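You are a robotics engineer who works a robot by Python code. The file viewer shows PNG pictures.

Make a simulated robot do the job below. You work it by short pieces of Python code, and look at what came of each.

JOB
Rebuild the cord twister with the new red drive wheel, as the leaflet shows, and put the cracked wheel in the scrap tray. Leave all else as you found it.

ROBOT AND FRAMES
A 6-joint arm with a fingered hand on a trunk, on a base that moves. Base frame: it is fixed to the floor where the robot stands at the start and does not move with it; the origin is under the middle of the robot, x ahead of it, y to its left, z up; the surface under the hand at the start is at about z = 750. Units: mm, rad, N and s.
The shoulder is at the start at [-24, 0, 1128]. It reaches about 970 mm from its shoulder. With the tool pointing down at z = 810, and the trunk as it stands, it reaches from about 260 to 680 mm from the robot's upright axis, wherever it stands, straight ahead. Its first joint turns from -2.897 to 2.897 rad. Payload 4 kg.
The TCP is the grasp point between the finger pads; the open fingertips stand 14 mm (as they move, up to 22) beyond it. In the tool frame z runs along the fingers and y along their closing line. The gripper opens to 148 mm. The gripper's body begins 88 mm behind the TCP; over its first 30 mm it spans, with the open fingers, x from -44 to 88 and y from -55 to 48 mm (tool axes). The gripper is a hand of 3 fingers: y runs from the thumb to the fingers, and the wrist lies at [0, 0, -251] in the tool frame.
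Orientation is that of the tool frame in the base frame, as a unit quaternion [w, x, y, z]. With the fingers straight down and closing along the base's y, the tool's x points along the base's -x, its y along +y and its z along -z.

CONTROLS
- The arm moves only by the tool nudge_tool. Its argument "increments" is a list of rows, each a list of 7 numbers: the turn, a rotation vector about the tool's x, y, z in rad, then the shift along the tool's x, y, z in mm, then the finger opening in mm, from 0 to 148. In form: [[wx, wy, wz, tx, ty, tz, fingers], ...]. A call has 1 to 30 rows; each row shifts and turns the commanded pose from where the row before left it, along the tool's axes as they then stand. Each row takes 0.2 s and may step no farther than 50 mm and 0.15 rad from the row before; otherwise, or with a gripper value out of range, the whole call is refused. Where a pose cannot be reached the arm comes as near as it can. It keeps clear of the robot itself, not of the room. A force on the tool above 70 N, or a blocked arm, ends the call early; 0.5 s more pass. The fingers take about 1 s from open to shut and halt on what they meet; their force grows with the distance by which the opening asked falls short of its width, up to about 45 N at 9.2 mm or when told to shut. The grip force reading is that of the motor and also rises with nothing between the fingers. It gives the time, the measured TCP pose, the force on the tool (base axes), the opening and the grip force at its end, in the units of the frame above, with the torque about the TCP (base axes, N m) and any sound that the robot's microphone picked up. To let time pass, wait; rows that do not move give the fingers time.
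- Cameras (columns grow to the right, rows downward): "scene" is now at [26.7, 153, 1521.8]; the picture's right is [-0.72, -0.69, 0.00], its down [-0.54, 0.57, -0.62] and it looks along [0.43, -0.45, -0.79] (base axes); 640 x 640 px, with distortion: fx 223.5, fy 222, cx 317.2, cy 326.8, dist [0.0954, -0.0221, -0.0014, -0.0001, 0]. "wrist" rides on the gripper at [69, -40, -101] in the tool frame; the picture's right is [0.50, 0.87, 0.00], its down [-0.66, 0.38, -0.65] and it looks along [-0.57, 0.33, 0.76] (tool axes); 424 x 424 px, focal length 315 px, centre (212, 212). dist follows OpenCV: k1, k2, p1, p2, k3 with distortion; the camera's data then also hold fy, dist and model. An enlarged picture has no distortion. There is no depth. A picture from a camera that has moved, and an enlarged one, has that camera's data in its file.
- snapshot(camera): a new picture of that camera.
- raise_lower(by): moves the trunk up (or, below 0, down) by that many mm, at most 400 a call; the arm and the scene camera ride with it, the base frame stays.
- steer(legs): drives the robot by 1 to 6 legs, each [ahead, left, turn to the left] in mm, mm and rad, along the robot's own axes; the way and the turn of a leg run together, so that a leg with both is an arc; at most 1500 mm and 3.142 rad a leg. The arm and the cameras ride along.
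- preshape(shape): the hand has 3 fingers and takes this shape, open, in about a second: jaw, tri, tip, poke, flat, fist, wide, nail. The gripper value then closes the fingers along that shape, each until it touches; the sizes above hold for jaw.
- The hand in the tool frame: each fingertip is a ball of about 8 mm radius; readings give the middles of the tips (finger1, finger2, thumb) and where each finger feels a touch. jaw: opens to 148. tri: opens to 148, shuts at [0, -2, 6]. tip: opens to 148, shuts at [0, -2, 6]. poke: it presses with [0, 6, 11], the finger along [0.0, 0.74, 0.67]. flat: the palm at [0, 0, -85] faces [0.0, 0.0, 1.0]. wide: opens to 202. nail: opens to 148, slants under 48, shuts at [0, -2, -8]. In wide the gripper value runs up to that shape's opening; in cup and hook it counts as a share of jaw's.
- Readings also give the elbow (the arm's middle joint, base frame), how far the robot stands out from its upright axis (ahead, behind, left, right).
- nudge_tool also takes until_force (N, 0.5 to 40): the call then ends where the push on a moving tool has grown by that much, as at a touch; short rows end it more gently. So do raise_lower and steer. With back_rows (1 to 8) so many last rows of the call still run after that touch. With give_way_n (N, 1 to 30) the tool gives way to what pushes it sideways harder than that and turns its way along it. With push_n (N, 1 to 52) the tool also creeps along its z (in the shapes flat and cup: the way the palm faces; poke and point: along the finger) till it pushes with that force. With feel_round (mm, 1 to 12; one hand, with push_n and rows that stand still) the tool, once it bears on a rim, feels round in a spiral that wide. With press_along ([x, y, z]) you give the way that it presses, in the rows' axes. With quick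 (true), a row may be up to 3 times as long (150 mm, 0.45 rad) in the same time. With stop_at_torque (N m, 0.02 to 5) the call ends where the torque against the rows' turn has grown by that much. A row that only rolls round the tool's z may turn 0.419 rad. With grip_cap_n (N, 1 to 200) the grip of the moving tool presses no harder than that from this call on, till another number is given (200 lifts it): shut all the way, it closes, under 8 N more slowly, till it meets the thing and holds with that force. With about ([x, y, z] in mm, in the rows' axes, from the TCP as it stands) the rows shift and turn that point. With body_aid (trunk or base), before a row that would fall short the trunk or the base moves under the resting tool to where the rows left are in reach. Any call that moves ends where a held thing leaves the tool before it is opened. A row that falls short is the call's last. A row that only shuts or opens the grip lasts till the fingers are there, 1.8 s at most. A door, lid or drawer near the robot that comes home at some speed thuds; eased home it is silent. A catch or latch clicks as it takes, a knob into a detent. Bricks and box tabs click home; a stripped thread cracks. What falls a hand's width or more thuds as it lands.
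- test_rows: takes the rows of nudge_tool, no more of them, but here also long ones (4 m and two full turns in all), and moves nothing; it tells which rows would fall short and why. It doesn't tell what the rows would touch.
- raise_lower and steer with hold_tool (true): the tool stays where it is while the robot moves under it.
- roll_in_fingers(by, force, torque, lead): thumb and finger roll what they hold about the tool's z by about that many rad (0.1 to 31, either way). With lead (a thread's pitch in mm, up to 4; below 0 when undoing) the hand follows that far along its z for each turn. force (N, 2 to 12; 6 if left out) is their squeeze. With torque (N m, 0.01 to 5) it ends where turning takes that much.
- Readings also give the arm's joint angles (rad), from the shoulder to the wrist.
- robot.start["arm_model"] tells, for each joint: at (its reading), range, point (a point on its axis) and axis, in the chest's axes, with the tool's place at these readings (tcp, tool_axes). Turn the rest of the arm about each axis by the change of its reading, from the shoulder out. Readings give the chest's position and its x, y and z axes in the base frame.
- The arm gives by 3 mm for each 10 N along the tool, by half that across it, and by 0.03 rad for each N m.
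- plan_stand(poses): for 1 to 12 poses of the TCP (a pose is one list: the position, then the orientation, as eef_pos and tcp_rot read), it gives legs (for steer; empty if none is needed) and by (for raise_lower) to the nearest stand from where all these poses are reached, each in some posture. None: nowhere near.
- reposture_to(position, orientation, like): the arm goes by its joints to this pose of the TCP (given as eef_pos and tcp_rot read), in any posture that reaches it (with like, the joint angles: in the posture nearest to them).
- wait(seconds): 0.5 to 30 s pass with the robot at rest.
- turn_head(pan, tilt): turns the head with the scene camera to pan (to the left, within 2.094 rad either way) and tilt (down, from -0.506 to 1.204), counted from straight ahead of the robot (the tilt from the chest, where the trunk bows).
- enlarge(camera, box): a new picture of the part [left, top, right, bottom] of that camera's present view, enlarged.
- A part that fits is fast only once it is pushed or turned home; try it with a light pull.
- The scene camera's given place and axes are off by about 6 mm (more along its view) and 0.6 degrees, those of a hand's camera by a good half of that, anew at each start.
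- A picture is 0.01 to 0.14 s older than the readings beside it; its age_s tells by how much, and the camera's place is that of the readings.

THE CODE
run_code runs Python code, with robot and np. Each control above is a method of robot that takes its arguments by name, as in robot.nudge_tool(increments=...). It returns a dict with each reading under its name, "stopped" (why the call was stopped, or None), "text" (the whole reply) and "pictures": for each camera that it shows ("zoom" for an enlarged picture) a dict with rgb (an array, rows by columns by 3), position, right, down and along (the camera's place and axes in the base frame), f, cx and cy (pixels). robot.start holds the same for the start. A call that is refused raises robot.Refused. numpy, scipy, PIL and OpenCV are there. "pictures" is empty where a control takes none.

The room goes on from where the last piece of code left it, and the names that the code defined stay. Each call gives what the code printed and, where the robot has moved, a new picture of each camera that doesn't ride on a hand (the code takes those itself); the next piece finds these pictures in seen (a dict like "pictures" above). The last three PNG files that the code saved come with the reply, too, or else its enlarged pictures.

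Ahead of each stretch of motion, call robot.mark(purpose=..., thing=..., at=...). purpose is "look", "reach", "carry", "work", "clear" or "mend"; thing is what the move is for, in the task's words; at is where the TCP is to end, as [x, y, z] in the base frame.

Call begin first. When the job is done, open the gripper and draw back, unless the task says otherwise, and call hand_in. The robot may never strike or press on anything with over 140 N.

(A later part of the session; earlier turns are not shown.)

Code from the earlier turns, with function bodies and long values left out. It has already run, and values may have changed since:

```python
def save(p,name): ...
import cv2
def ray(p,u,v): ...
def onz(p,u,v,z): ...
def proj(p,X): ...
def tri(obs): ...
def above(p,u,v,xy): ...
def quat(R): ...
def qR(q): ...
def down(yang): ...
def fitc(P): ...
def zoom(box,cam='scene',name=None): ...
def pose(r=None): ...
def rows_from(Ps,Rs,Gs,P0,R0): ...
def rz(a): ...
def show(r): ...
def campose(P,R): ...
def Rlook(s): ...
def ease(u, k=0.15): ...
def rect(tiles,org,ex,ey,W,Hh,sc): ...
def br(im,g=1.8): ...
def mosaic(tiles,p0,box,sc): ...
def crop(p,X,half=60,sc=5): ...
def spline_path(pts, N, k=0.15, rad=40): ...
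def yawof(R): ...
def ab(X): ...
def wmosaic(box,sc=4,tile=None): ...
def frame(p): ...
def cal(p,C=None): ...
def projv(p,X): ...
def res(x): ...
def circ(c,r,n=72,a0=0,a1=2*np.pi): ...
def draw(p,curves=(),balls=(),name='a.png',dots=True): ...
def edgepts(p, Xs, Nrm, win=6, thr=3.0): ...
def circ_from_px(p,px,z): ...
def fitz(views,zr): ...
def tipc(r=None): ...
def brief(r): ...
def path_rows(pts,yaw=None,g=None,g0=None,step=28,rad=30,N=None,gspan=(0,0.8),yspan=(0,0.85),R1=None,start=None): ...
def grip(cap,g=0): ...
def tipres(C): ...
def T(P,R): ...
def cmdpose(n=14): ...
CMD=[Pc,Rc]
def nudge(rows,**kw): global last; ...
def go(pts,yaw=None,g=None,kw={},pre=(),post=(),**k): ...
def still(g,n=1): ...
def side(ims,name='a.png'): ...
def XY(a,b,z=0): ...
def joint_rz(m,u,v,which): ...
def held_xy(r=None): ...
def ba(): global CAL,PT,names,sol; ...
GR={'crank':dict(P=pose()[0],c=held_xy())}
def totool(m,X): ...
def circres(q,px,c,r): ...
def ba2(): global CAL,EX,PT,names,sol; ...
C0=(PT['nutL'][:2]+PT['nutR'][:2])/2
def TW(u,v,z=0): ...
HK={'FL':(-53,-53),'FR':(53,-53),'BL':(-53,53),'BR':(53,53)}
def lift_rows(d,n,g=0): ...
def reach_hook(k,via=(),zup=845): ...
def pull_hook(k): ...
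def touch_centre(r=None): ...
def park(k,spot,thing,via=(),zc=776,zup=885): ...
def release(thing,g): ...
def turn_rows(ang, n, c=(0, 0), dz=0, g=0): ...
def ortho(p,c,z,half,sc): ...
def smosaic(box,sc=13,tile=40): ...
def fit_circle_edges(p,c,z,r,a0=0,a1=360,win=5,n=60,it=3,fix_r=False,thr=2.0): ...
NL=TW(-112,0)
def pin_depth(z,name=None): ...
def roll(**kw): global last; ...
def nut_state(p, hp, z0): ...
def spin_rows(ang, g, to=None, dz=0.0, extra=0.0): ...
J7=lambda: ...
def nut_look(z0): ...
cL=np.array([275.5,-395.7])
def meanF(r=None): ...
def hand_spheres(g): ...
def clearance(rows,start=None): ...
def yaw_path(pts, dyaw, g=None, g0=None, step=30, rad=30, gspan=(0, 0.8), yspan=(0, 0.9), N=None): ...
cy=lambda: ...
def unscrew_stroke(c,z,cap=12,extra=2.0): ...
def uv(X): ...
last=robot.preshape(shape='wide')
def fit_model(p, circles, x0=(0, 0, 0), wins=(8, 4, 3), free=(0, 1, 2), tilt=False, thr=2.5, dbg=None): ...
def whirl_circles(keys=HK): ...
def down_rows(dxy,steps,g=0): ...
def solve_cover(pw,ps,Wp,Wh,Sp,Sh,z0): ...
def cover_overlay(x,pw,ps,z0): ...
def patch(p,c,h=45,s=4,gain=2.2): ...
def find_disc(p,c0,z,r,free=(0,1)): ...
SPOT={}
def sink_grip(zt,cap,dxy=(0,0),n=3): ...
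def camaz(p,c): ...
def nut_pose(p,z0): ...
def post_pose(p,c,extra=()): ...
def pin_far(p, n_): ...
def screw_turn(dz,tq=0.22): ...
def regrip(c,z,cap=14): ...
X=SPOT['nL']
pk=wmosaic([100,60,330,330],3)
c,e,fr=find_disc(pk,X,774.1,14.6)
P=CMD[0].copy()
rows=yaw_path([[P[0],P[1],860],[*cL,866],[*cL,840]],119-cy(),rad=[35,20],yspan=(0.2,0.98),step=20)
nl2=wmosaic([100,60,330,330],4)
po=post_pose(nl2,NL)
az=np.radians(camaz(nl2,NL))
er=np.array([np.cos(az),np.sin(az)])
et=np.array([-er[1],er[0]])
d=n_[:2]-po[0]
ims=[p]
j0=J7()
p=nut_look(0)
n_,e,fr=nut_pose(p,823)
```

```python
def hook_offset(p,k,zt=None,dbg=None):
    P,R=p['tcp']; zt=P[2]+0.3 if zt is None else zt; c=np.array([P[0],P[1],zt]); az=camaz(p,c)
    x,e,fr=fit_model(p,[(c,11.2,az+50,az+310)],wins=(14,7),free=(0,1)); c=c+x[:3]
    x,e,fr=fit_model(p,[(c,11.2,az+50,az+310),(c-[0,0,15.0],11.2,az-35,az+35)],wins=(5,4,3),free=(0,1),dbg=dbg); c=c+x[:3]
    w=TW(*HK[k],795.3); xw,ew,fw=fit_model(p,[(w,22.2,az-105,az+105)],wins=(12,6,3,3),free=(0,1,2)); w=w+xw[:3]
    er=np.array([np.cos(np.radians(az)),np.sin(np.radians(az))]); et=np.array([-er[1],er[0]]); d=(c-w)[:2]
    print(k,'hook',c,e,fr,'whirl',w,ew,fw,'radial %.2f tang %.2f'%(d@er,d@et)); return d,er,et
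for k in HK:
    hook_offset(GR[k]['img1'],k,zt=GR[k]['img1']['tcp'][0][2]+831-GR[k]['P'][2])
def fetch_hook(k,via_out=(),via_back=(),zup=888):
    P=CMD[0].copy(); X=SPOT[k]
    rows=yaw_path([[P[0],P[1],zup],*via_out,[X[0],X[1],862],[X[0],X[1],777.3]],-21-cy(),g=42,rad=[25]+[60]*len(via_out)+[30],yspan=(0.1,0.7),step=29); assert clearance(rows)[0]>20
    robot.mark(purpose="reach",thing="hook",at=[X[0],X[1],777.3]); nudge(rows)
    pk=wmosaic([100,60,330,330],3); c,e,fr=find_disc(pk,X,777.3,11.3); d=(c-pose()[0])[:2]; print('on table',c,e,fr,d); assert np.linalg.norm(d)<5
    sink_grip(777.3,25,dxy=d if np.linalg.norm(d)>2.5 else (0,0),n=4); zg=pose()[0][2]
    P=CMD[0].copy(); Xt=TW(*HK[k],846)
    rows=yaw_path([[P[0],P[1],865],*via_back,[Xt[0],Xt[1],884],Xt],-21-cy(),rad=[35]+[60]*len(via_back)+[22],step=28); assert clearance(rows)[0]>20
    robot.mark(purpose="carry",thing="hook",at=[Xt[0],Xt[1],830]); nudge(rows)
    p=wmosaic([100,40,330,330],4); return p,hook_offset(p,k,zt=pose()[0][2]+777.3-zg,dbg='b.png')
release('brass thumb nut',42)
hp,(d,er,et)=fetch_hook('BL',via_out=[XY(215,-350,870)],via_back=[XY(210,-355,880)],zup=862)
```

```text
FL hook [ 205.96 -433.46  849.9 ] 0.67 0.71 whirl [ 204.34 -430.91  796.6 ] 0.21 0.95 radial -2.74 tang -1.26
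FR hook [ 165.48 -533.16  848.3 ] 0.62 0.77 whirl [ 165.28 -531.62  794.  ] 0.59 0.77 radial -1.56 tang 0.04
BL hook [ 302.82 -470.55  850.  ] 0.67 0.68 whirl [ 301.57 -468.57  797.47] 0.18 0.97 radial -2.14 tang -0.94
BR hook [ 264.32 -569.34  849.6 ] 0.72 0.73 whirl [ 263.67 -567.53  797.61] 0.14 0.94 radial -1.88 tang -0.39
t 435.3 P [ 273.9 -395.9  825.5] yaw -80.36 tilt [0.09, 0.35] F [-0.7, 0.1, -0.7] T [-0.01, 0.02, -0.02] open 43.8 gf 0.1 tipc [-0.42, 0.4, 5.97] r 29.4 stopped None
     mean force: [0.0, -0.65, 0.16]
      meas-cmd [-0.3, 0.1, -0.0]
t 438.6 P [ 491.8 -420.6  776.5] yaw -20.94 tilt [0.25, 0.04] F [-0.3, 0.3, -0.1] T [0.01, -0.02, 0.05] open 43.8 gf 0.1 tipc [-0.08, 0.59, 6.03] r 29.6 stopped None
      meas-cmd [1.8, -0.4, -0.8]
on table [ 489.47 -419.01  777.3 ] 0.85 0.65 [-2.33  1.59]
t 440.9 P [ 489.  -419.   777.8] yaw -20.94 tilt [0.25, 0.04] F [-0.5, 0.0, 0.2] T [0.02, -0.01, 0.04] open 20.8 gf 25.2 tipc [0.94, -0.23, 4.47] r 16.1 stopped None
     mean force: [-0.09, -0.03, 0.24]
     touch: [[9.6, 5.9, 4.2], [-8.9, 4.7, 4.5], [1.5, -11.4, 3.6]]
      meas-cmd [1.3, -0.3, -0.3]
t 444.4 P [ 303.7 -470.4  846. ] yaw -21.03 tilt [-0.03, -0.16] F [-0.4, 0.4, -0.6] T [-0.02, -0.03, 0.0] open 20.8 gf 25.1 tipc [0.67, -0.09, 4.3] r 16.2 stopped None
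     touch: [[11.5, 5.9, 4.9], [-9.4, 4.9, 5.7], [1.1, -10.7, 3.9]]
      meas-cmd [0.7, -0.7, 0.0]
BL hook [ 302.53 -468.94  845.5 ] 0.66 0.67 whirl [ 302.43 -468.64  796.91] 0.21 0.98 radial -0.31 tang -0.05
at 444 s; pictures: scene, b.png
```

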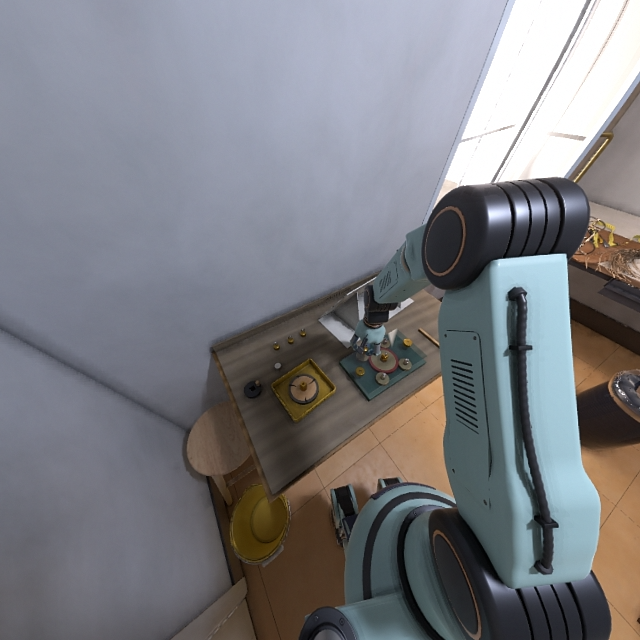

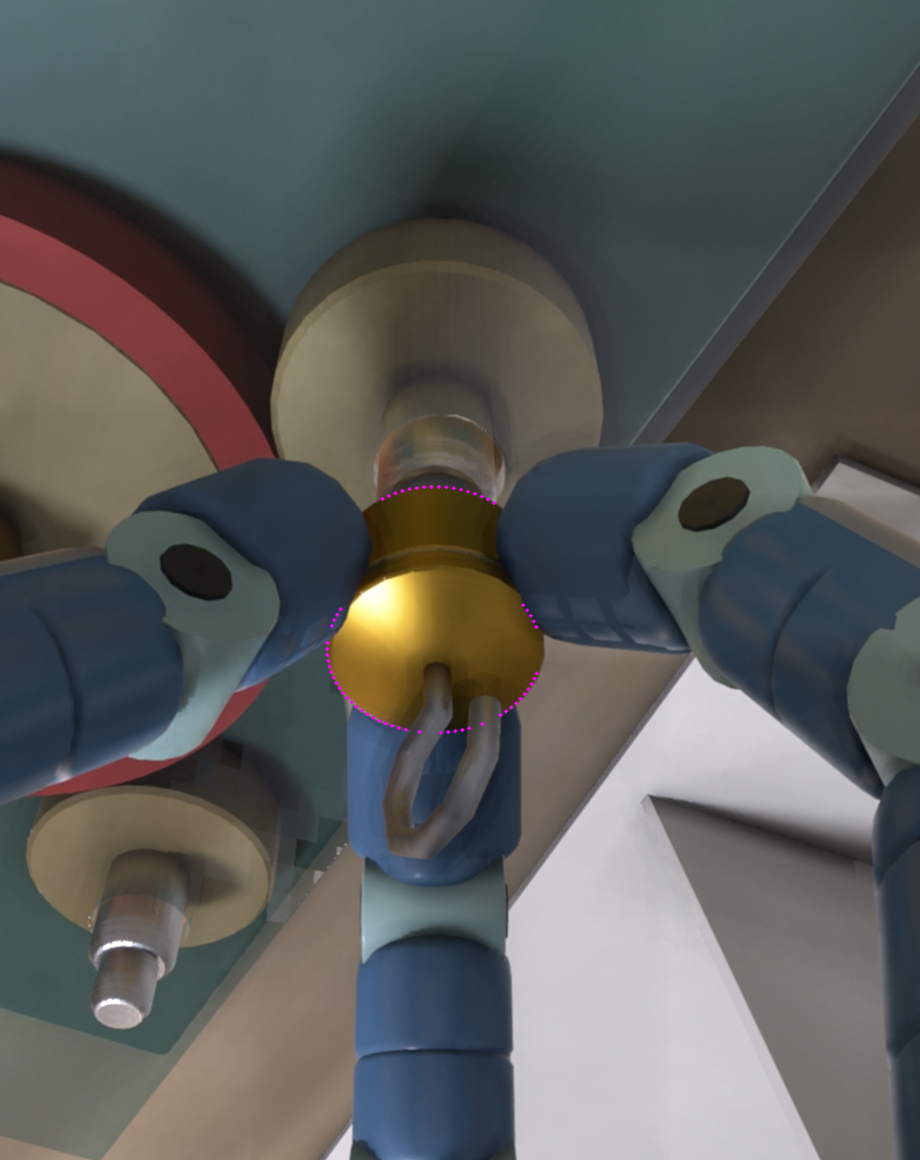

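```python
def hook_offset(p,k,zt=None,dbg=None,bias=(0,0)):
    P,R=p['tcp']; zt=P[2]+0.3 if zt is None else zt; c=np.array([P[0],P[1],zt]); az=camaz(p,c)
    x,e,fr=fit_model(p,[(c,11.2,az+50,az+310)],wins=(14,7),free=(0,1)); c=c+x[:3]
    x,e,fr=fit_model(p,[(c,11.2,az+62,az+298)],wins=(5,4,3),free=(0,1,2),dbg=dbg); c=c+x[:3]
    w=TW(*HK[k],795.3); xw,ew,fw=fit_model(p,[(w,22.2,az-100,az+100)],wins=(14,7,3,3),free=(0,1,2)); w=w+xw[:3]
    er=np.array([np.cos(np.radians(az)),np.sin(np.radians(az))]); et=np.array([-er[1],er[0]]); d=(c-w)[:2]-bias[0]*er-bias[1]*et
    print(k,'tcp z',P[2],'hook',c,e,fr,'whirl',w,ew,fw,'dz %.2f radial %.2f tang %.2f'%(c[2]-w[2],d@er,d@et)); return d,er,et,c[2]-w[2]
for k in HK:
    hook_offset(GR[k]['img'],k,zt=832); hook_offset(GR[k]['img1'],k,zt=GR[k]['img1']['tcp'][0][2]+832-GR[k]['P'][2])
print('now'); hook_offset(hp,'BL',zt=846);
```

```text
FL tcp z 828.8 hook [ 204.04 -429.33  834.72] 0.37 0.9 whirl [ 203.94 -430.77  797.7 ] 0.27 0.93 dz 37.02 radial 1.41 tang -0.32
FL tcp z 847.7 hook [ 205.51 -431.34  852.13] 0.3 0.88 whirl [ 204.33 -430.92  796.57] 0.22 0.95 dz 55.56 radial -0.58 tang -1.11
FR tcp z 831.5 hook [ 166.21 -529.07  834.43] 0.24 0.94 whirl [ 166.21 -530.11  797.5 ] 0.19 0.95 dz 36.92 radial 1.03 tang -0.15
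FR tcp z 848.8 hook [ 164.68 -530.29  852.26] 0.27 0.88 whirl [ 165.3  -531.61  793.9 ] 0.69 0.78 dz 58.37 radial 1.40 tang 0.43
BL tcp z 828.2 hook [ 302.01 -468.12  834.24] 0.36 0.88 whirl [ 301.92 -468.64  798.31] 0.24 0.96 dz 35.93 radial 0.50 tang -0.16
BL tcp z 847.2 hook [ 302.4  -467.28  852.98] 0.62 0.86 whirl [ 301.58 -468.57  797.49] 0.16 0.98 dz 55.50 radial 1.15 tang -1.00
BR tcp z 828.6 hook [ 262.28 -567.37  833.8 ] 0.33 0.87 whirl [ 263.45 -564.61  806.46] 0.69 0.79 dz 27.34 radial -2.55 tang 1.59
BR tcp z 847.2 hook [ 264.35 -566.16  853.35] 0.42 0.89 whirl [ 263.67 -567.54  797.59] 0.16 0.93 dz 55.76 radial 1.27 tang -0.87
now
BL tcp z 846.0 hook [ 302.51 -467.58  846.86] 0.57 0.69 whirl [ 302.43 -468.63  796.94] 0.23 1.0 dz 49.92 radial 1.03 tang -0.24
at 444 s; pictures: none, as the robot has not moved
```

```python
nudge(down_rows((0,0),[1,2,2,2,2,2,2,1.5,1.5,1.5,1.5]),until_force=4)
p=wmosaic([100,60,330,330],4); hook_offset(p,'BL'); side([p,GR['BL']['img']])
```

```text
t 446.9 P [ 303.9 -468.8  832.2] yaw -21.03 tilt [0.13, -0.19] F [0.0, -0.3, -1.0] T [0.0, -0.03, 0.01] open 20.9 gf 24.9 tipc [0.67, -0.09, 4.3] r 16.2 stopped stopped in row 10: the force on the tool changed by as much as was asked; the commanded pose now lies on the row's line, as far along as the tool got
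     touch: [[10.9, 5.3, 4.8], [-8.6, 4.5, 4.4], [1.2, -10.5, 4.1]]
     heard: snap
     stopped in row 10: the force on the tool changed by as much as was asked; the commanded pose now lies on the row's line, as far along as the tool got
      meas-cmd [0.3, 0.8, 0.4]
BL tcp z 832.2 hook [ 303.82 -468.53  834.05] 0.64 0.79 whirl [ 303.3  -468.9   798.34] 0.33 0.93 dz 35.71 radial 0.29 tang -0.56
at 447 s; pictures: scene, a.png
```

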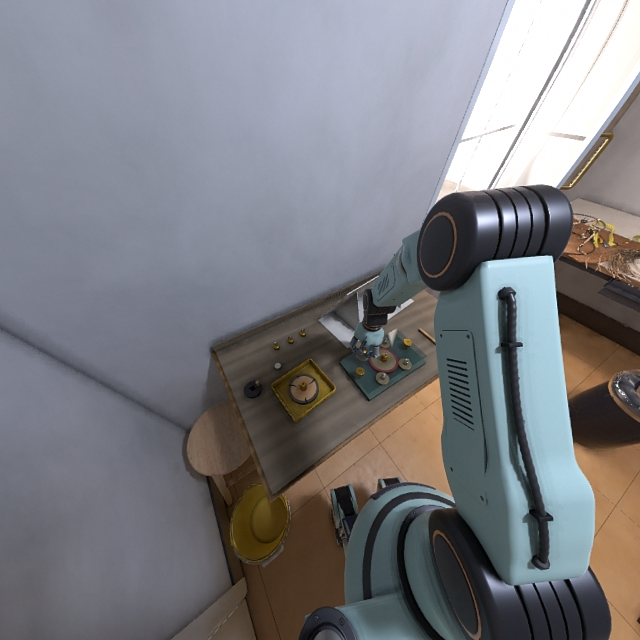

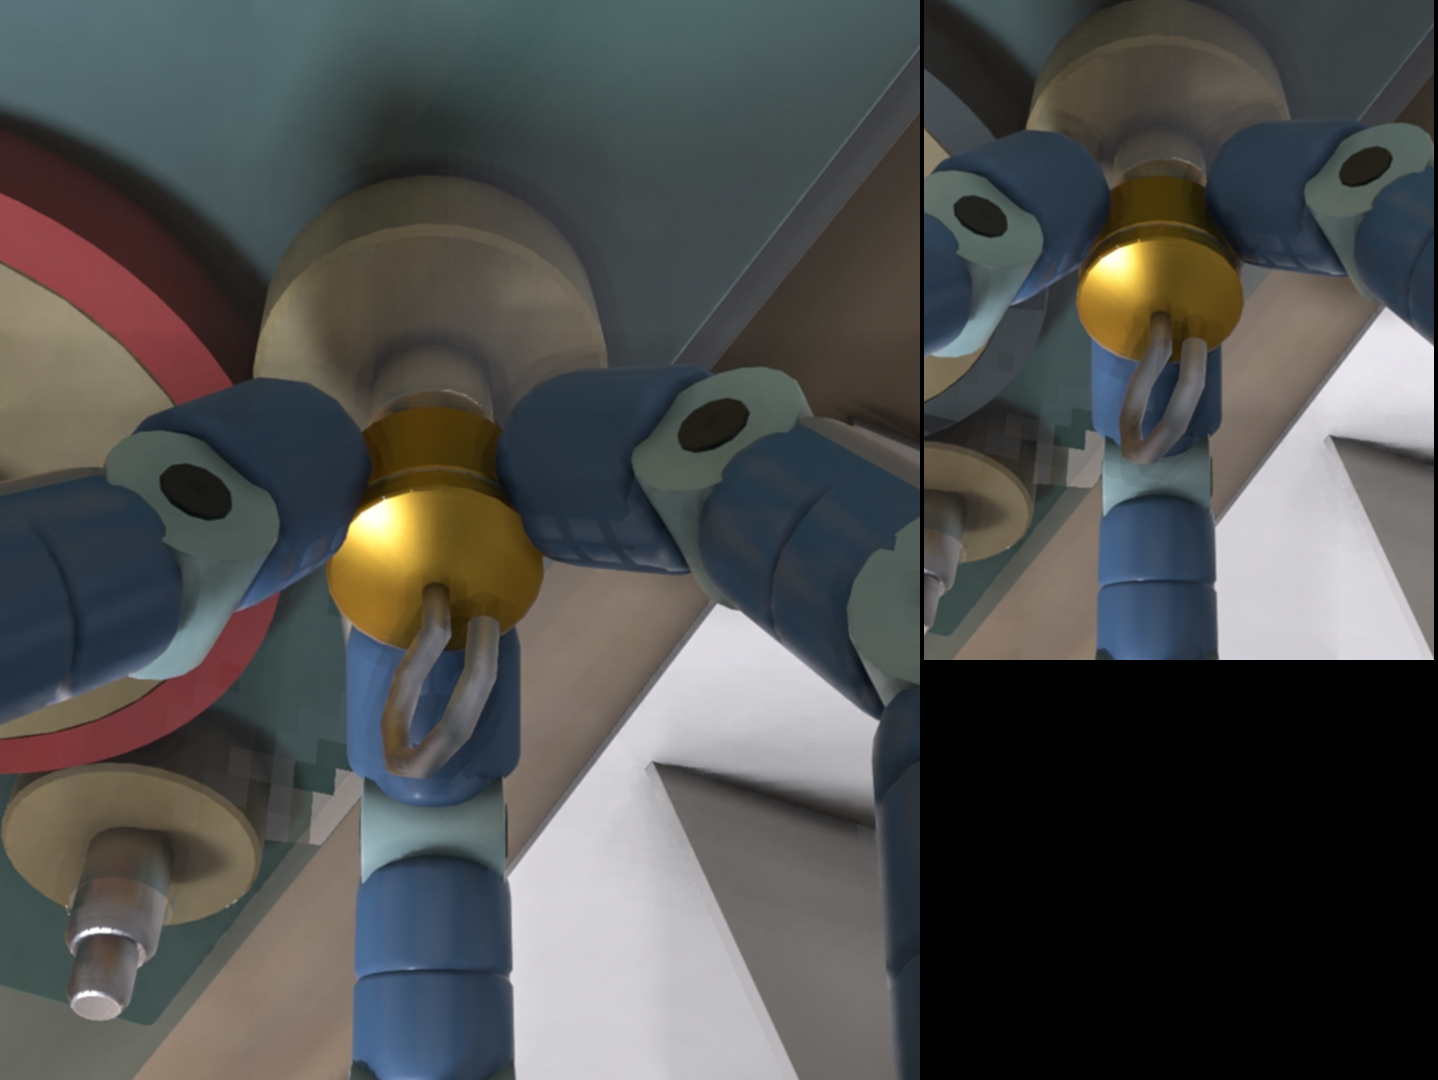

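```python
robot.mark(purpose="work",thing="hook",at=(CMD[0]-[0,0,1]).tolist())
nudge([[0,0,0,0,0,0.8,0]]*5,until_force=7); z0_=pose()[0][2]
pa=wmosaic([100,60,330,330],4); hook_offset(pa,'BL')
nudge(lift_rows(3.0,4)+still(0,2),until_force=3)
pb=wmosaic([100,60,330,330],4); hook_offset(pb,'BL'); side([pa,pb])
```

```text
t 448.5 P [ 303.4 -468.7  831.7] yaw -21.03 tilt [0.13, -0.19] F [-0.5, 0.3, 0.6] T [-0.02, -0.05, -0.01] open 21.3 gf 24.7 tipc [1.64, -0.6, 4.23] r 15.8 stopped stopped in row 5: the force on the tool changed by as much as was asked; the commanded pose now lies on the row's line, as far along as the tool got
     touch: [[10.4, 5.6, 5.6], [-9.2, 5.0, 5.1], [0.6, -11.3, 3.0]]
     stopped in row 5: the force on the tool changed by as much as was asked; the commanded pose now lies on the row's line, as far along as the tool got
      meas-cmd [0.0, 1.1, 0.6]
BL tcp z 831.7 hook [ 303.19 -467.72  833.06] 0.44 0.77 whirl [ 303.08 -467.96  797.15] 0.3 0.98 dz 35.91 radial 0.23 tang -0.14
t 449.8 P [ 304.4 -470.1  834.8] yaw -21.03 tilt [0.13, -0.19] F [0.2, -0.3, -1.3] T [-0.02, -0.03, 0.04] open 21.3 gf 25.7 tipc [1.64, -0.6, 4.23] r 15.8 stopped None
     mean force: [0.14, 0.01, -0.85]
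     touch: [[9.7, 6.3, 4.0], [-8.5, 4.7, 4.6], [1.9, -11.5, 4.8]]
      meas-cmd [1.0, -0.3, 0.4]
BL tcp z 834.8 hook [ 304.01 -468.82  835.42] 0.63 0.77 whirl [ 303.65 -468.93  799.72] 0.31 0.94 dz 35.70 radial 0.06 tang -0.37
at 450 s; pictures: scene, a.png
```

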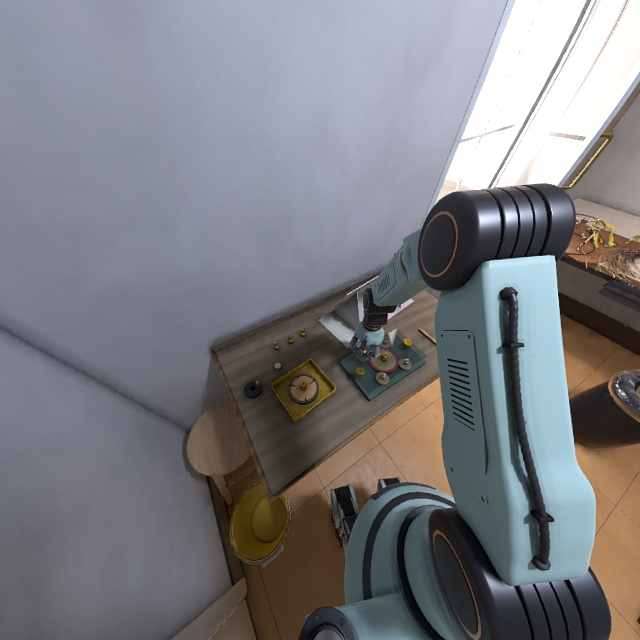

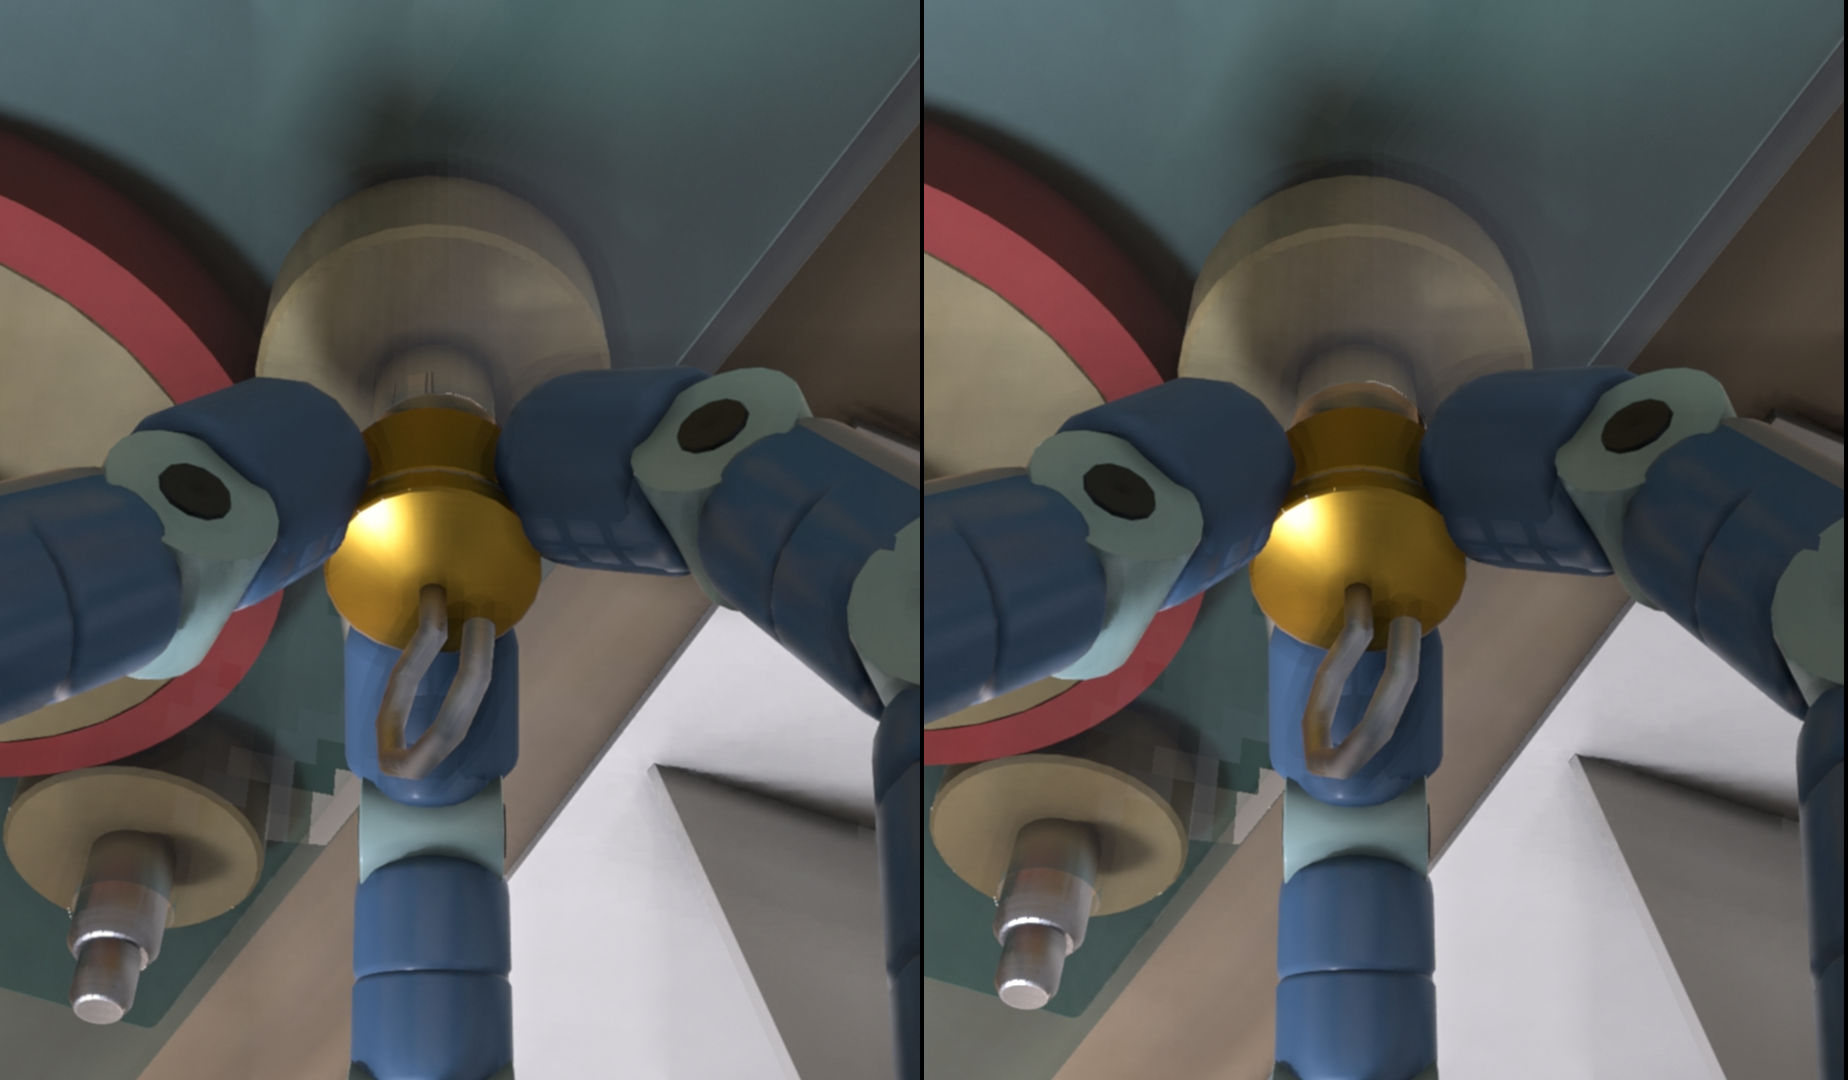

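```python
def set_back_release(thing,g=42,d=3.0):
    robot.mark(purpose="clear",thing=thing,at=(CMD[0]+[0,0,50]).tolist())
    nudge([[0,0,0,0,0,d/2,0]]*2+still(0,1)+still(g,1))
def fetch_hook(k,via_out=(),via_back=(),zup=888):
    P=CMD[0].copy(); X=SPOT[k]
    rows=yaw_path([[P[0],P[1],zup],*via_out,[X[0],X[1],862],[X[0],X[1],777.3]],-21-cy(),g=42,rad=[20]+[60]*len(via_out)+[30],yspan=(0.1,0.7),step=29); assert clearance(rows)[0]>20
    robot.mark(purpose="reach",thing="hook",at=[X[0],X[1],777.3]); nudge(rows)
    pk=wmosaic([100,60,330,330],3); c,e,fr=find_disc(pk,X,778.3,11.3); d=(c-pose()[0])[:2]; print('on table',c,e,fr,d); assert np.linalg.norm(d)<5
    sink_grip(777.0,25,dxy=d if np.linalg.norm(d)>2.8 else (0,0),n=4); zg=pose()[0][2]
    P=CMD[0].copy(); Xt=TW(*HK[k],847)
    rows=yaw_path([[P[0],P[1],865],*via_back,[Xt[0],Xt[1],890],Xt],-21-cy(),rad=[35]+[60]*len(via_back)+[22],step=28); assert clearance(rows)[0]>20
    robot.mark(purpose="carry",thing="hook",at=[Xt[0],Xt[1],831.5]); nudge(rows)
    p=wmosaic([100,40,330,330],4); return p,hook_offset(p,k,zt=pose()[0][2]+779-zg,bias=(0.7,-0.3))
def fit_hook(k,d):
    assert np.linalg.norm(d)<3.5
    robot.mark(purpose="work",thing="hook",at=[*(CMD[0][:2]-d),831.5])
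    nudge(down_rows(-d,[0.5,1.5,2.5,2.5,2.5,2.5,2,1.5,1.5,1.5,1.5,1]),until_force=7)
    snap='snap' in last['text']; pa=wmosaic([100,60,330,330],4); ra=hook_offset(pa,k,zt=pose()[0][2]+2)
    if not(snap and pose()[0][2]<834.5): return False,[pa]
    nudge(lift_rows(3.0,3)+still(0,1),until_force=3)
    pb=wmosaic([100,60,330,330],4); rb=hook_offset(pb,k,zt=pose()[0][2]+2)
    return ('pop' not in last['text']) and rb[3]-ra[3]<1.3,[pa,pb]
set_back_release('hook')
hp,(d,er,et,dz)=fetch_hook('BR',via_out=[XY(205,-352,888)],via_back=[XY(192,-355,892)])
ok,ims=fit_hook('BR',d); print(ok); side([cv2.resize(p['rgb'],None,fx=.65,fy=.65,interpolation=cv2.INTER_AREA) for p in [hp]+ims])
```

```text
t 451.3 P [ 304.1 -469.7  830.7] yaw -21.03 tilt [-0.03, -0.16] F [0.9, -0.6, 0.1] T [0.03, 0.01, 0.0] open 43.5 gf 0.0 tipc [-0.37, -0.28, 4.97] r 28.7 stopped None
     mean force: [0.01, -0.06, 0.28]
      meas-cmd [0.7, 0.1, -0.7]
t 455.5 P [ 558.1 -429.7  777.7] yaw -21.03 tilt [-0.03, -0.16] F [-0.2, -0.1, -0.3] T [0.02, -0.04, -0.02] open 41.4 gf 0.1 tipc [-0.32, 0.56, 5.9] r 29.0 stopped None
      meas-cmd [0.2, 0.6, 0.4]
on table [ 558.   -430.05  778.3 ] 0.78 0.66 [-0.1  -0.35]
t 457.6 P [ 558.6 -430.3  777.2] yaw -21.03 tilt [-0.03, -0.16] F [0.4, 0.1, -0.9] T [-0.03, 0.0, -0.01] open 19.8 gf 24.7 tipc [-0.1, -0.06, 4.67] r 15.7 stopped None
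     mean force: [0.25, -0.5, 1.17]
     touch: [[10.2, 6.2, 4.9], [-9.8, 5.8, 4.2], [0.5, -11.3, 4.6]]
      meas-cmd [0.7, 0.0, 0.6]
t 462.7 P [ 264.2 -568.5  846.9] yaw -21.03 tilt [-0.03, -0.16] F [1.2, -0.1, -0.7] T [-0.02, 0.0, 0.01] open 19.8 gf 25.1 tipc [-0.09, -0.07, 4.83] r 15.7 stopped None
     touch: [[9.2, 5.2, 5.1], [-9.2, 6.4, 5.1], [1.9, -11.0, 5.6]]
      meas-cmd [-0.8, 0.2, -0.1]
BR tcp z 846.9 hook [ 263.57 -568.06  848.1 ] 0.76 0.75 whirl [ 264.08 -568.71  796.08] 0.24 0.97 dz 52.02 radial 0.02 tang 0.72
t 465.5 P [ 265.  -568.4  831.1] yaw -21.03 tilt [0.13, -0.19] F [0.2, 0.2, 1.0] T [0.0, 0.01, 0.0] open 20.3 gf 25.1 tipc [-0.09, -0.07, 4.83] r 15.7 stopped stopped in row 11: the force on the tool changed by as much as was asked; the commanded pose now lies on the row's line, as far along as the tool got
     touch: [[10.1, 5.0, 4.1], [-9.6, 5.1, 5.2], [0.6, -11.6, 5.0]]
     heard: snap
     stopped in row 11: the force on the tool changed by as much as was asked; the commanded pose now lies on the row's line, as far along as the tool got
      meas-cmd [-0.6, -0.2, -0.1]
BR tcp z 831.1 hook [ 264.16 -567.    831.92] 0.36 0.8 whirl [ 264.97 -568.14  796.3 ] 0.44 0.78 dz 35.62 radial 1.24 tang 0.65
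t 466.7 P [ 267.1 -568.2  834.5] yaw -21.03 tilt [0.13, -0.19] F [0.5, -1.3, 0.6] T [0.0, 0.01, 0.03] open 20.3 gf 24.4 tipc [-0.09, -0.07, 4.83] r 15.7 stopped None
     touch: [[9.9, 5.3, 5.1], [-10.8, 5.5, 5.6], [1.2, -12.2, 5.1]]
      meas-cmd [1.3, 0.1, 0.2]
BR tcp z 834.5 hook [ 266.04 -566.11  836.19] 0.52 0.73 whirl [ 265.9  -566.71  799.87] 0.31 0.98 dz 36.32 radial 0.57 tang -0.23
True
at 467 s; pictures: scene, a.png
```

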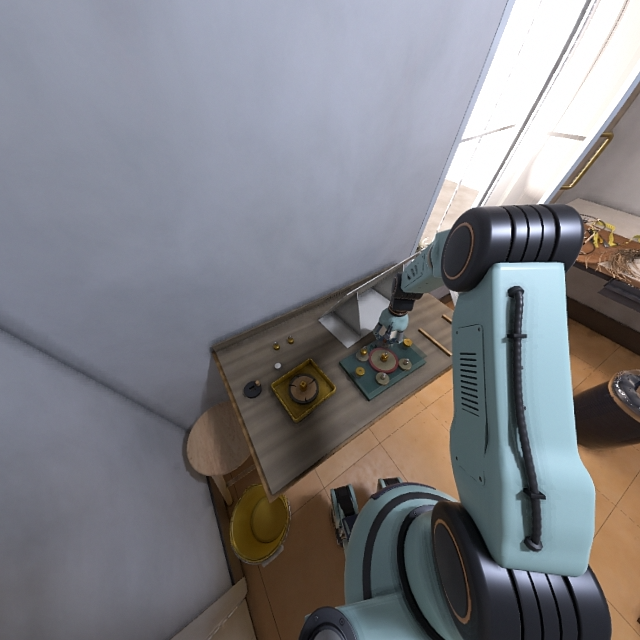

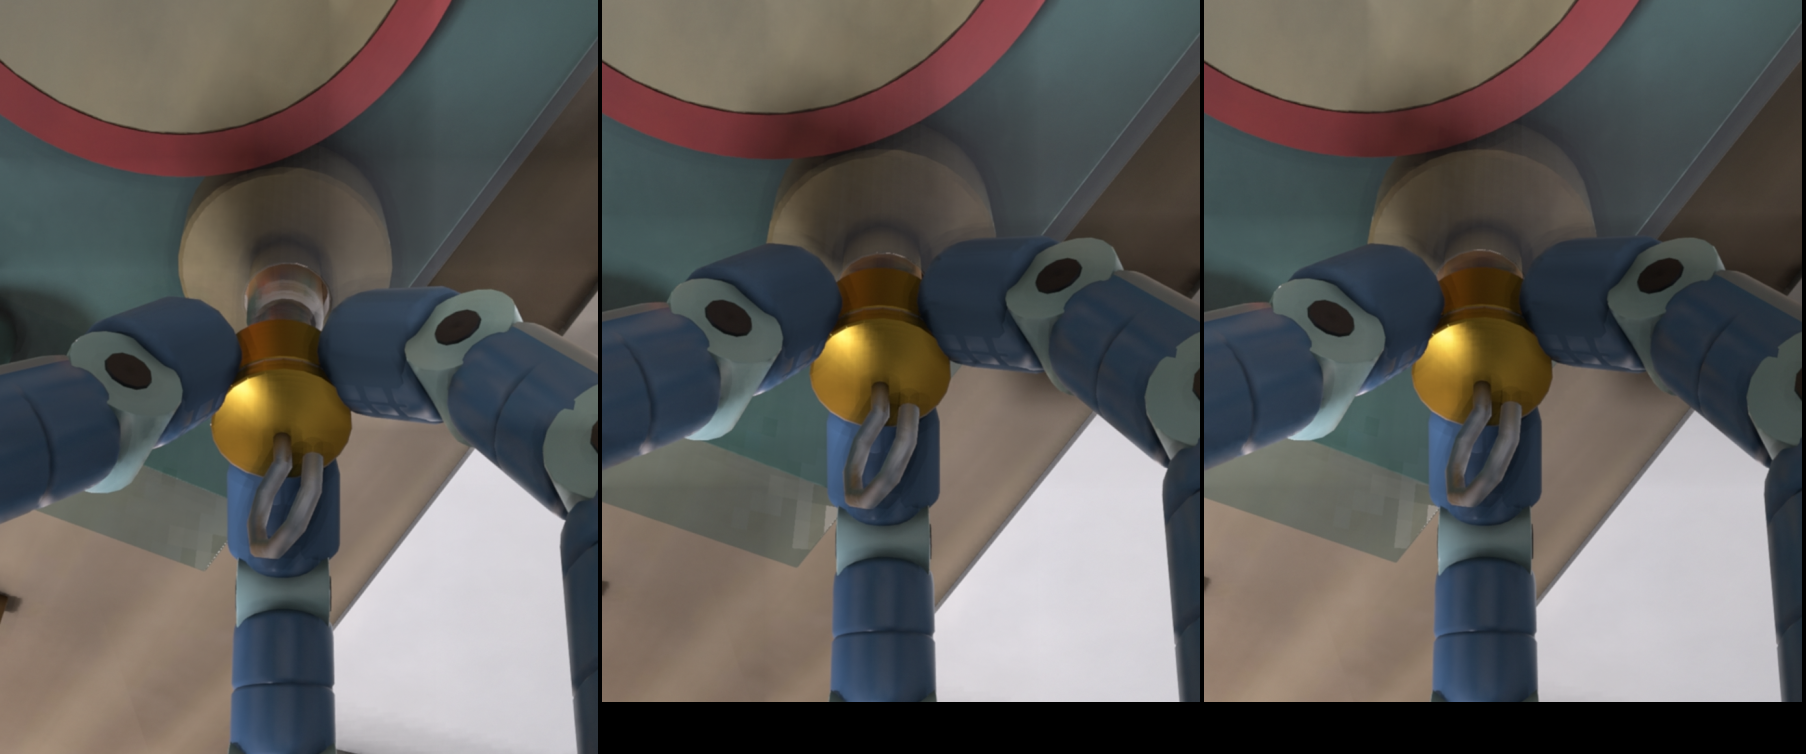

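```python
set_back_release('hook')
hp,(d,er,et,dz)=fetch_hook('FR',via_out=[XY(192,-362,890)],via_back=[XY(205,-385,892)],zup=892)
ok,ims=fit_hook('FR',d); print(ok); out=[hp]+ims[-1:]
if ok:
    set_back_release('hook')
    hp,(d,er,et,dz)=fetch_hook('FL',via_out=[XY(205,-385,890)],zup=892)
    ok,ims=fit_hook('FL',d); print(ok); out+=[hp]+ims[-1:]
side([cv2.resize(p['rgb'],None,fx=.5,fy=.5,interpolation=cv2.INTER_AREA) for p in out])
```

```text
t 468.6 P [ 265.7 -568.   831.5] yaw -21.03 tilt [-0.03, -0.16] F [0.0, -1.1, 0.1] T [0.01, 0.0, 0.0] open 42.9 gf 0.1 tipc [0.58, 0.13, 5.67] r 29.3 stopped None
     mean force: [0.03, -0.34, 0.63]
      meas-cmd [-0.1, 0.3, 0.2]
t 473.8 P [ 582.  -374.3  777.8] yaw -21.03 tilt [-0.03, -0.16] F [-0.3, -0.4, 0.8] T [0.01, 0.03, 0.02] open 43.1 gf 0.1 tipc [0.75, 0.03, 5.7] r 29.2 stopped None
     touch: [-, -, [1.4, -31.6, 15.0]]
      meas-cmd [-0.1, 0.8, 0.5]
on table [ 582.86 -375.45  778.3 ] 0.85 0.65 [ 0.86 -1.15]
t 475.8 P [ 582.  -374.5  777.4] yaw -21.03 tilt [0.04, -0.25] F [-0.3, -1.0, 1.0] T [-0.04, -0.01, -0.01] open 17.4 gf 25.0 tipc [-0.59, 2.01, 5.27] r 15.6 stopped None
     mean force: [-0.08, -0.65, 3.12]
     touch: [[9.0, 7.1, 5.6], [-11.0, 7.5, 6.1], [0.0, -9.0, 5.2]]
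      meas-cmd [-0.1, 0.6, 0.9]
t 481.4 P [ 165.1 -531.8  845.7] yaw -21.03 tilt [0.13, -0.19] F [-0.5, -0.2, 0.5] T [-0.02, 0.0, -0.01] open 17.3 gf 25.0 tipc [-0.58, 2.37, 5.67] r 15.5 stopped None
     touch: [[10.2, 6.3, 4.7], [-11.4, 7.2, 4.6], [0.5, -9.0, 5.3]]
      meas-cmd [-1.0, -1.1, -1.3]
FR tcp z 845.7 hook [ 165.5  -530.94  846.39] 0.68 0.65 whirl [ 165.38 -529.31  797.16] 0.26 0.95 dz 49.23 radial -2.33 tang 0.39
t 484.0 P [ 165.8 -528.1  832.5] yaw -21.03 tilt [0.04, -0.25] F [-0.2, 0.6, 1.3] T [-0.01, -0.03, 0.02] open 17.2 gf 25.0 tipc [-0.88, 2.27, 5.17] r 15.8 stopped stopped in row 10: the force on the tool changed by as much as was asked; the commanded pose now lies on the row's line, as far along as the tool got
     touch: [[10.3, 7.0, 4.8], [-11.0, 7.2, 5.0], [0.3, -8.6, 4.9]]
     heard: snap
     stopped in row 10: the force on the tool changed by as much as was asked; the commanded pose now lies on the row's line, as far along as the tool got
      meas-cmd [-0.1, 0.6, 0.5]
FR tcp z 832.5 hook [ 166.85 -529.13  834.03] 0.32 0.89 whirl [ 166.86 -529.7   797.62] 0.32 0.91 dz 36.41 radial 0.57 tang -0.07
t 485.1 P [ 165.8 -528.1  834.7] yaw -21.03 tilt [-0.03, -0.16] F [0.6, -0.5, -3.0] T [-0.01, 0.01, -0.02] open 17.1 gf 24.8 tipc [-0.74, 2.17, 5.73] r 15.7 stopped None
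     touch: [[10.0, 7.6, 5.3], [-10.6, 7.3, 4.8], [-0.1, -8.4, 5.0]]
      meas-cmd [0.1, 0.8, -0.5]
FR tcp z 834.7 hook [ 167.16 -528.68  836.72] 0.51 0.77 whirl [ 166.67 -529.2   800.35] 0.39 0.91 dz 36.37 radial 0.45 tang -0.55
True
t 486.8 P [ 167.1 -529.   831.4] yaw -21.03 tilt [0.13, -0.19] F [-0.4, -1.1, 0.3] T [0.02, 0.02, 0.0] open 44.3 gf 0.2 tipc [-0.52, -0.68, 5.5] r 28.8 stopped None
     mean force: [-0.64, 0.49, 0.73]
      meas-cmd [1.4, -0.1, -0.8]
t 492.5 P [ 603.1 -317.5  778. ] yaw -21.03 tilt [-0.03, -0.16] F [0.4, 0.3, -0.4] T [0.0, 0.01, 0.0] open 43.4 gf 0.1 tipc [-0.52, -0.68, 5.5] r 28.8 stopped None
      meas-cmd [-0.1, 0.3, 0.7]
on table [ 601.88 -317.34  778.3 ] 0.73 0.68 [-1.22  0.16]
t 494.2 P [ 603.  -317.5  777.8] yaw -21.03 tilt [0.13, -0.19] F [0.1, 0.4, 1.4] T [-0.02, -0.03, -0.01] open 20.4 gf 12.1 tipc [-0.33, -0.17, 6.03] r 18.3 stopped None
     mean force: [-0.33, -0.16, 0.76]
     touch: [[10.1, 5.7, 6.2], [-12.6, 5.7, 10.1], [0.6, -13.5, 9.9]]
      meas-cmd [-0.2, 0.3, 1.5]
t 499.3 P [ 205.  -430.8  846.8] yaw -21.03 tilt [-0.03, -0.16] F [-0.4, -0.4, -1.5] T [0.01, 0.02, 0.01] open 19.1 gf 17.2 tipc [-1.27, 1.84, 4.73] r 16.8 stopped None
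     touch: [[9.0, 6.5, 4.9], [-10.4, 8.1, 4.9], [-0.9, -9.6, 4.8]]
      meas-cmd [0.9, 1.0, -0.2]
FL tcp z 846.8 hook [ 204.24 -432.46  847.5 ] 0.7 0.7 whirl [ 204.06 -431.18  796.74] 0.25 0.97 dz 50.76 radial -2.00 tang 0.32
t 501.9 P [ 203.  -429.2  832. ] yaw -21.03 tilt [0.13, -0.19] F [-1.3, 0.5, 0.3] T [0.0, -0.02, -0.01] open 19.7 gf 24.6 tipc [-0.71, 2.35, 5.37] r 16.0 stopped stopped in row 10: the force on the tool changed by as much as was asked; the commanded pose now lies on the row's line, as far along as the tool got
     touch: [[9.4, 6.8, 4.8], [-10.8, 9.6, 4.7], [-1.0, -8.7, 5.0]]
     heard: snap
     stopped in row 10: the force on the tool changed by as much as was asked; the commanded pose now lies on the row's line, as far along as the tool got
      meas-cmd [-1.2, 0.3, -0.2]
FL tcp z 832.0 hook [ 203.81 -429.27  832.91] 0.26 0.91 whirl [ 203.88 -429.98  796.39] 0.24 0.93 dz 36.51 radial 0.71 tang -0.03
t 502.8 P [ 203.4 -429.5  836.2] yaw -21.03 tilt [0.13, -0.19] F [-0.6, -0.1, -0.1] T [0.01, 0.01, 0.0] open 19.9 gf 17.3 tipc [-0.84, 2.28, 5.33] r 15.9 stopped None
     touch: [[10.2, 7.2, 4.9], [-11.0, 8.1, 4.8], [-0.2, -8.3, 4.9]]
      meas-cmd [-0.8, -0.2, 1.1]
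FL tcp z 836.2 hook [ 203.44 -431.71  834.02] 0.93 0.66 whirl [ 202.74 -430.67  799.22] 0.24 0.96 dz 34.80 radial -1.14 tang -0.53
True
at 503 s; pictures: scene, a.png
```

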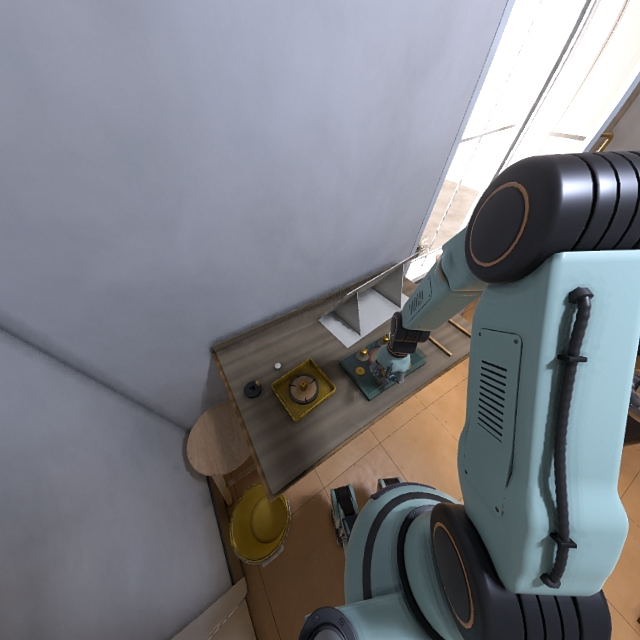

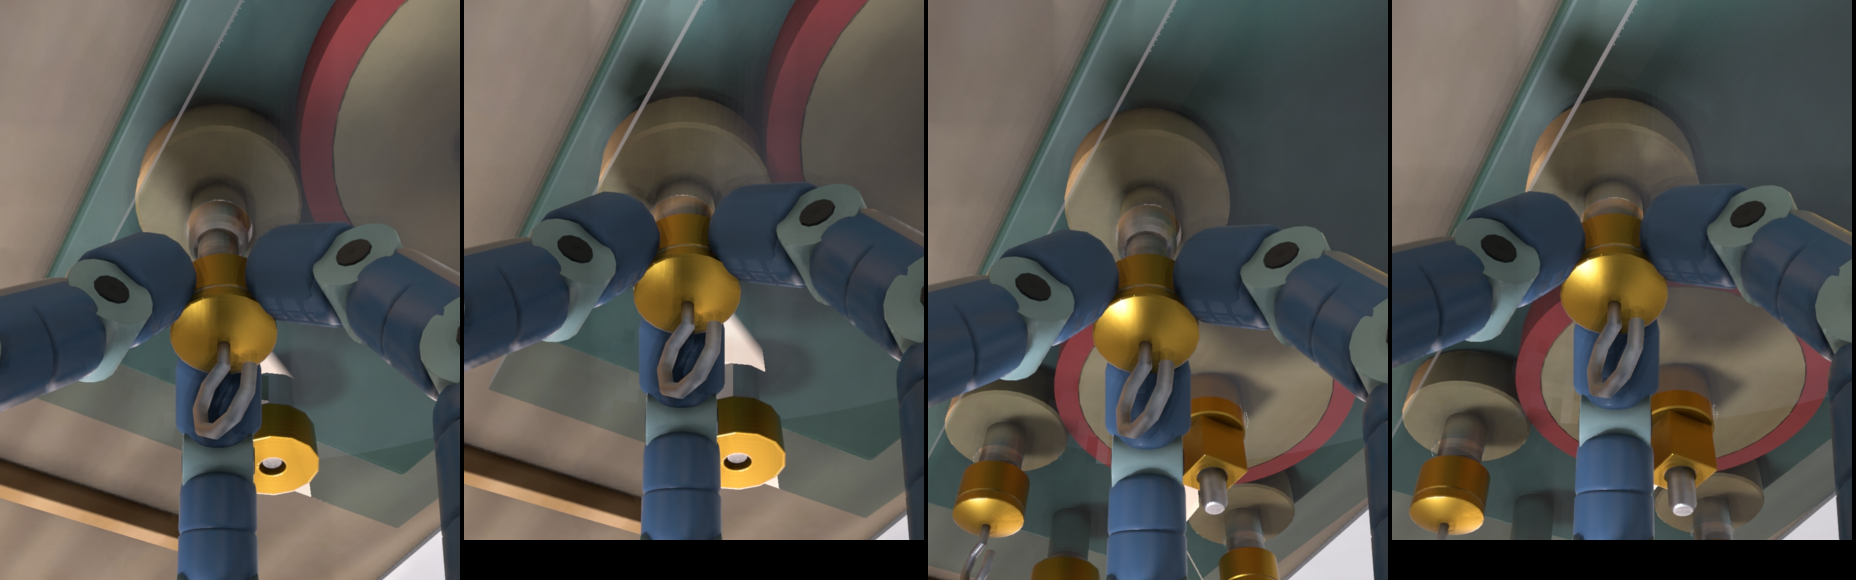

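```python
set_back_release('hook',d=3.5)
sqv=wmosaic([200,240,290,340],6)
P=CMD[0].copy(); X=np.array([546.2,-141.2])
rows=yaw_path([[P[0],P[1],885],[X[0],X[1],865],[X[0],X[1],777.6]],-21-cy(),g=68,rad=[25,35],gspan=(0.2,0.7),step=30); assert clearance(rows)[0]>20
robot.mark(purpose="reach",thing="crank",at=[X[0],X[1],777.3]); nudge(rows)
pk=wmosaic([60,40,370,330],3); c,e,fr=find_disc(pk,X,774.0,28.0); d=(c-pose()[0])[:2]; print('on table',c,e,fr,d); assert np.linalg.norm(d)<4.5
sink_grip(777.4,16,dxy=d if np.linalg.norm(d)>2.8 else (0,0),n=4); zg=pose()[0][2]
P=CMD[0].copy()
rows=yaw_path([[P[0],P[1],880],[*C0,898],[*C0,865]],-21-cy(),rad=[45,22],step=29); assert clearance(rows)[0]>20
robot.mark(purpose="carry",thing="crank",at=[C0[0],C0[1],831]); nudge(rows)
ck=wmosaic([60,20,370,330],3.5); side([ck,sqv])
```

```text
t 504.5 P [ 203.8 -429.3  831.7] yaw -21.03 tilt [0.13, -0.19] F [0.0, -0.8, -0.5] T [0.02, 0.02, 0.02] open 44.2 gf 0.0 tipc [-0.61, 0.44, 5.37] r 28.9 stopped None
     mean force: [-0.24, 0.06, 1.23]
      meas-cmd [-0.4, 0.1, 0.1]
t 509.6 P [ 547.7 -140.7  777.7] yaw -21.03 tilt [0.13, -0.19] F [-0.6, 0.9, 1.1] T [-0.02, -0.04, -0.01] open 66.0 gf 0.0 tipc [-0.21, 0.54, 6.33] r 41.8 stopped None
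     touch: [[38.4, 19.1, 16.0], -, -]
      meas-cmd [1.5, 0.5, 0.1]
on table [ 546.41 -141.44  774.  ] 0.69 0.67 [-1.29 -0.74]
t 511.1 P [ 547.1 -141.8  776.9] yaw -21.03 tilt [-0.03, -0.16] F [-0.2, 0.2, 0.4] T [-0.03, -0.01, 0.03] open 51.9 gf 16.1 tipc [-1.06, 1.58, 5.93] r 33.3 stopped None
     mean force: [0.08, 0.16, 0.36]
     touch: [[24.8, 13.7, 6.2], [-25.2, 15.1, 4.8], [-0.5, -27.2, 6.0]]
      meas-cmd [0.9, -0.6, -0.7]
t 516.6 P [ 236.4 -501.7  864.8] yaw -21.03 tilt [-0.03, -0.16] F [0.8, 0.1, -0.6] T [0.03, -0.02, 0.06] open 51.7 gf 16.4 tipc [-0.68, 1.12, 5.8] r 32.8 stopped None
     touch: [[22.9, 15.2, 6.7], [-25.4, 14.3, 6.3], [-0.5, -28.0, 5.9]]
      meas-cmd [1.8, -1.5, -0.2]
at 517 s; pictures: scene, a.png
```

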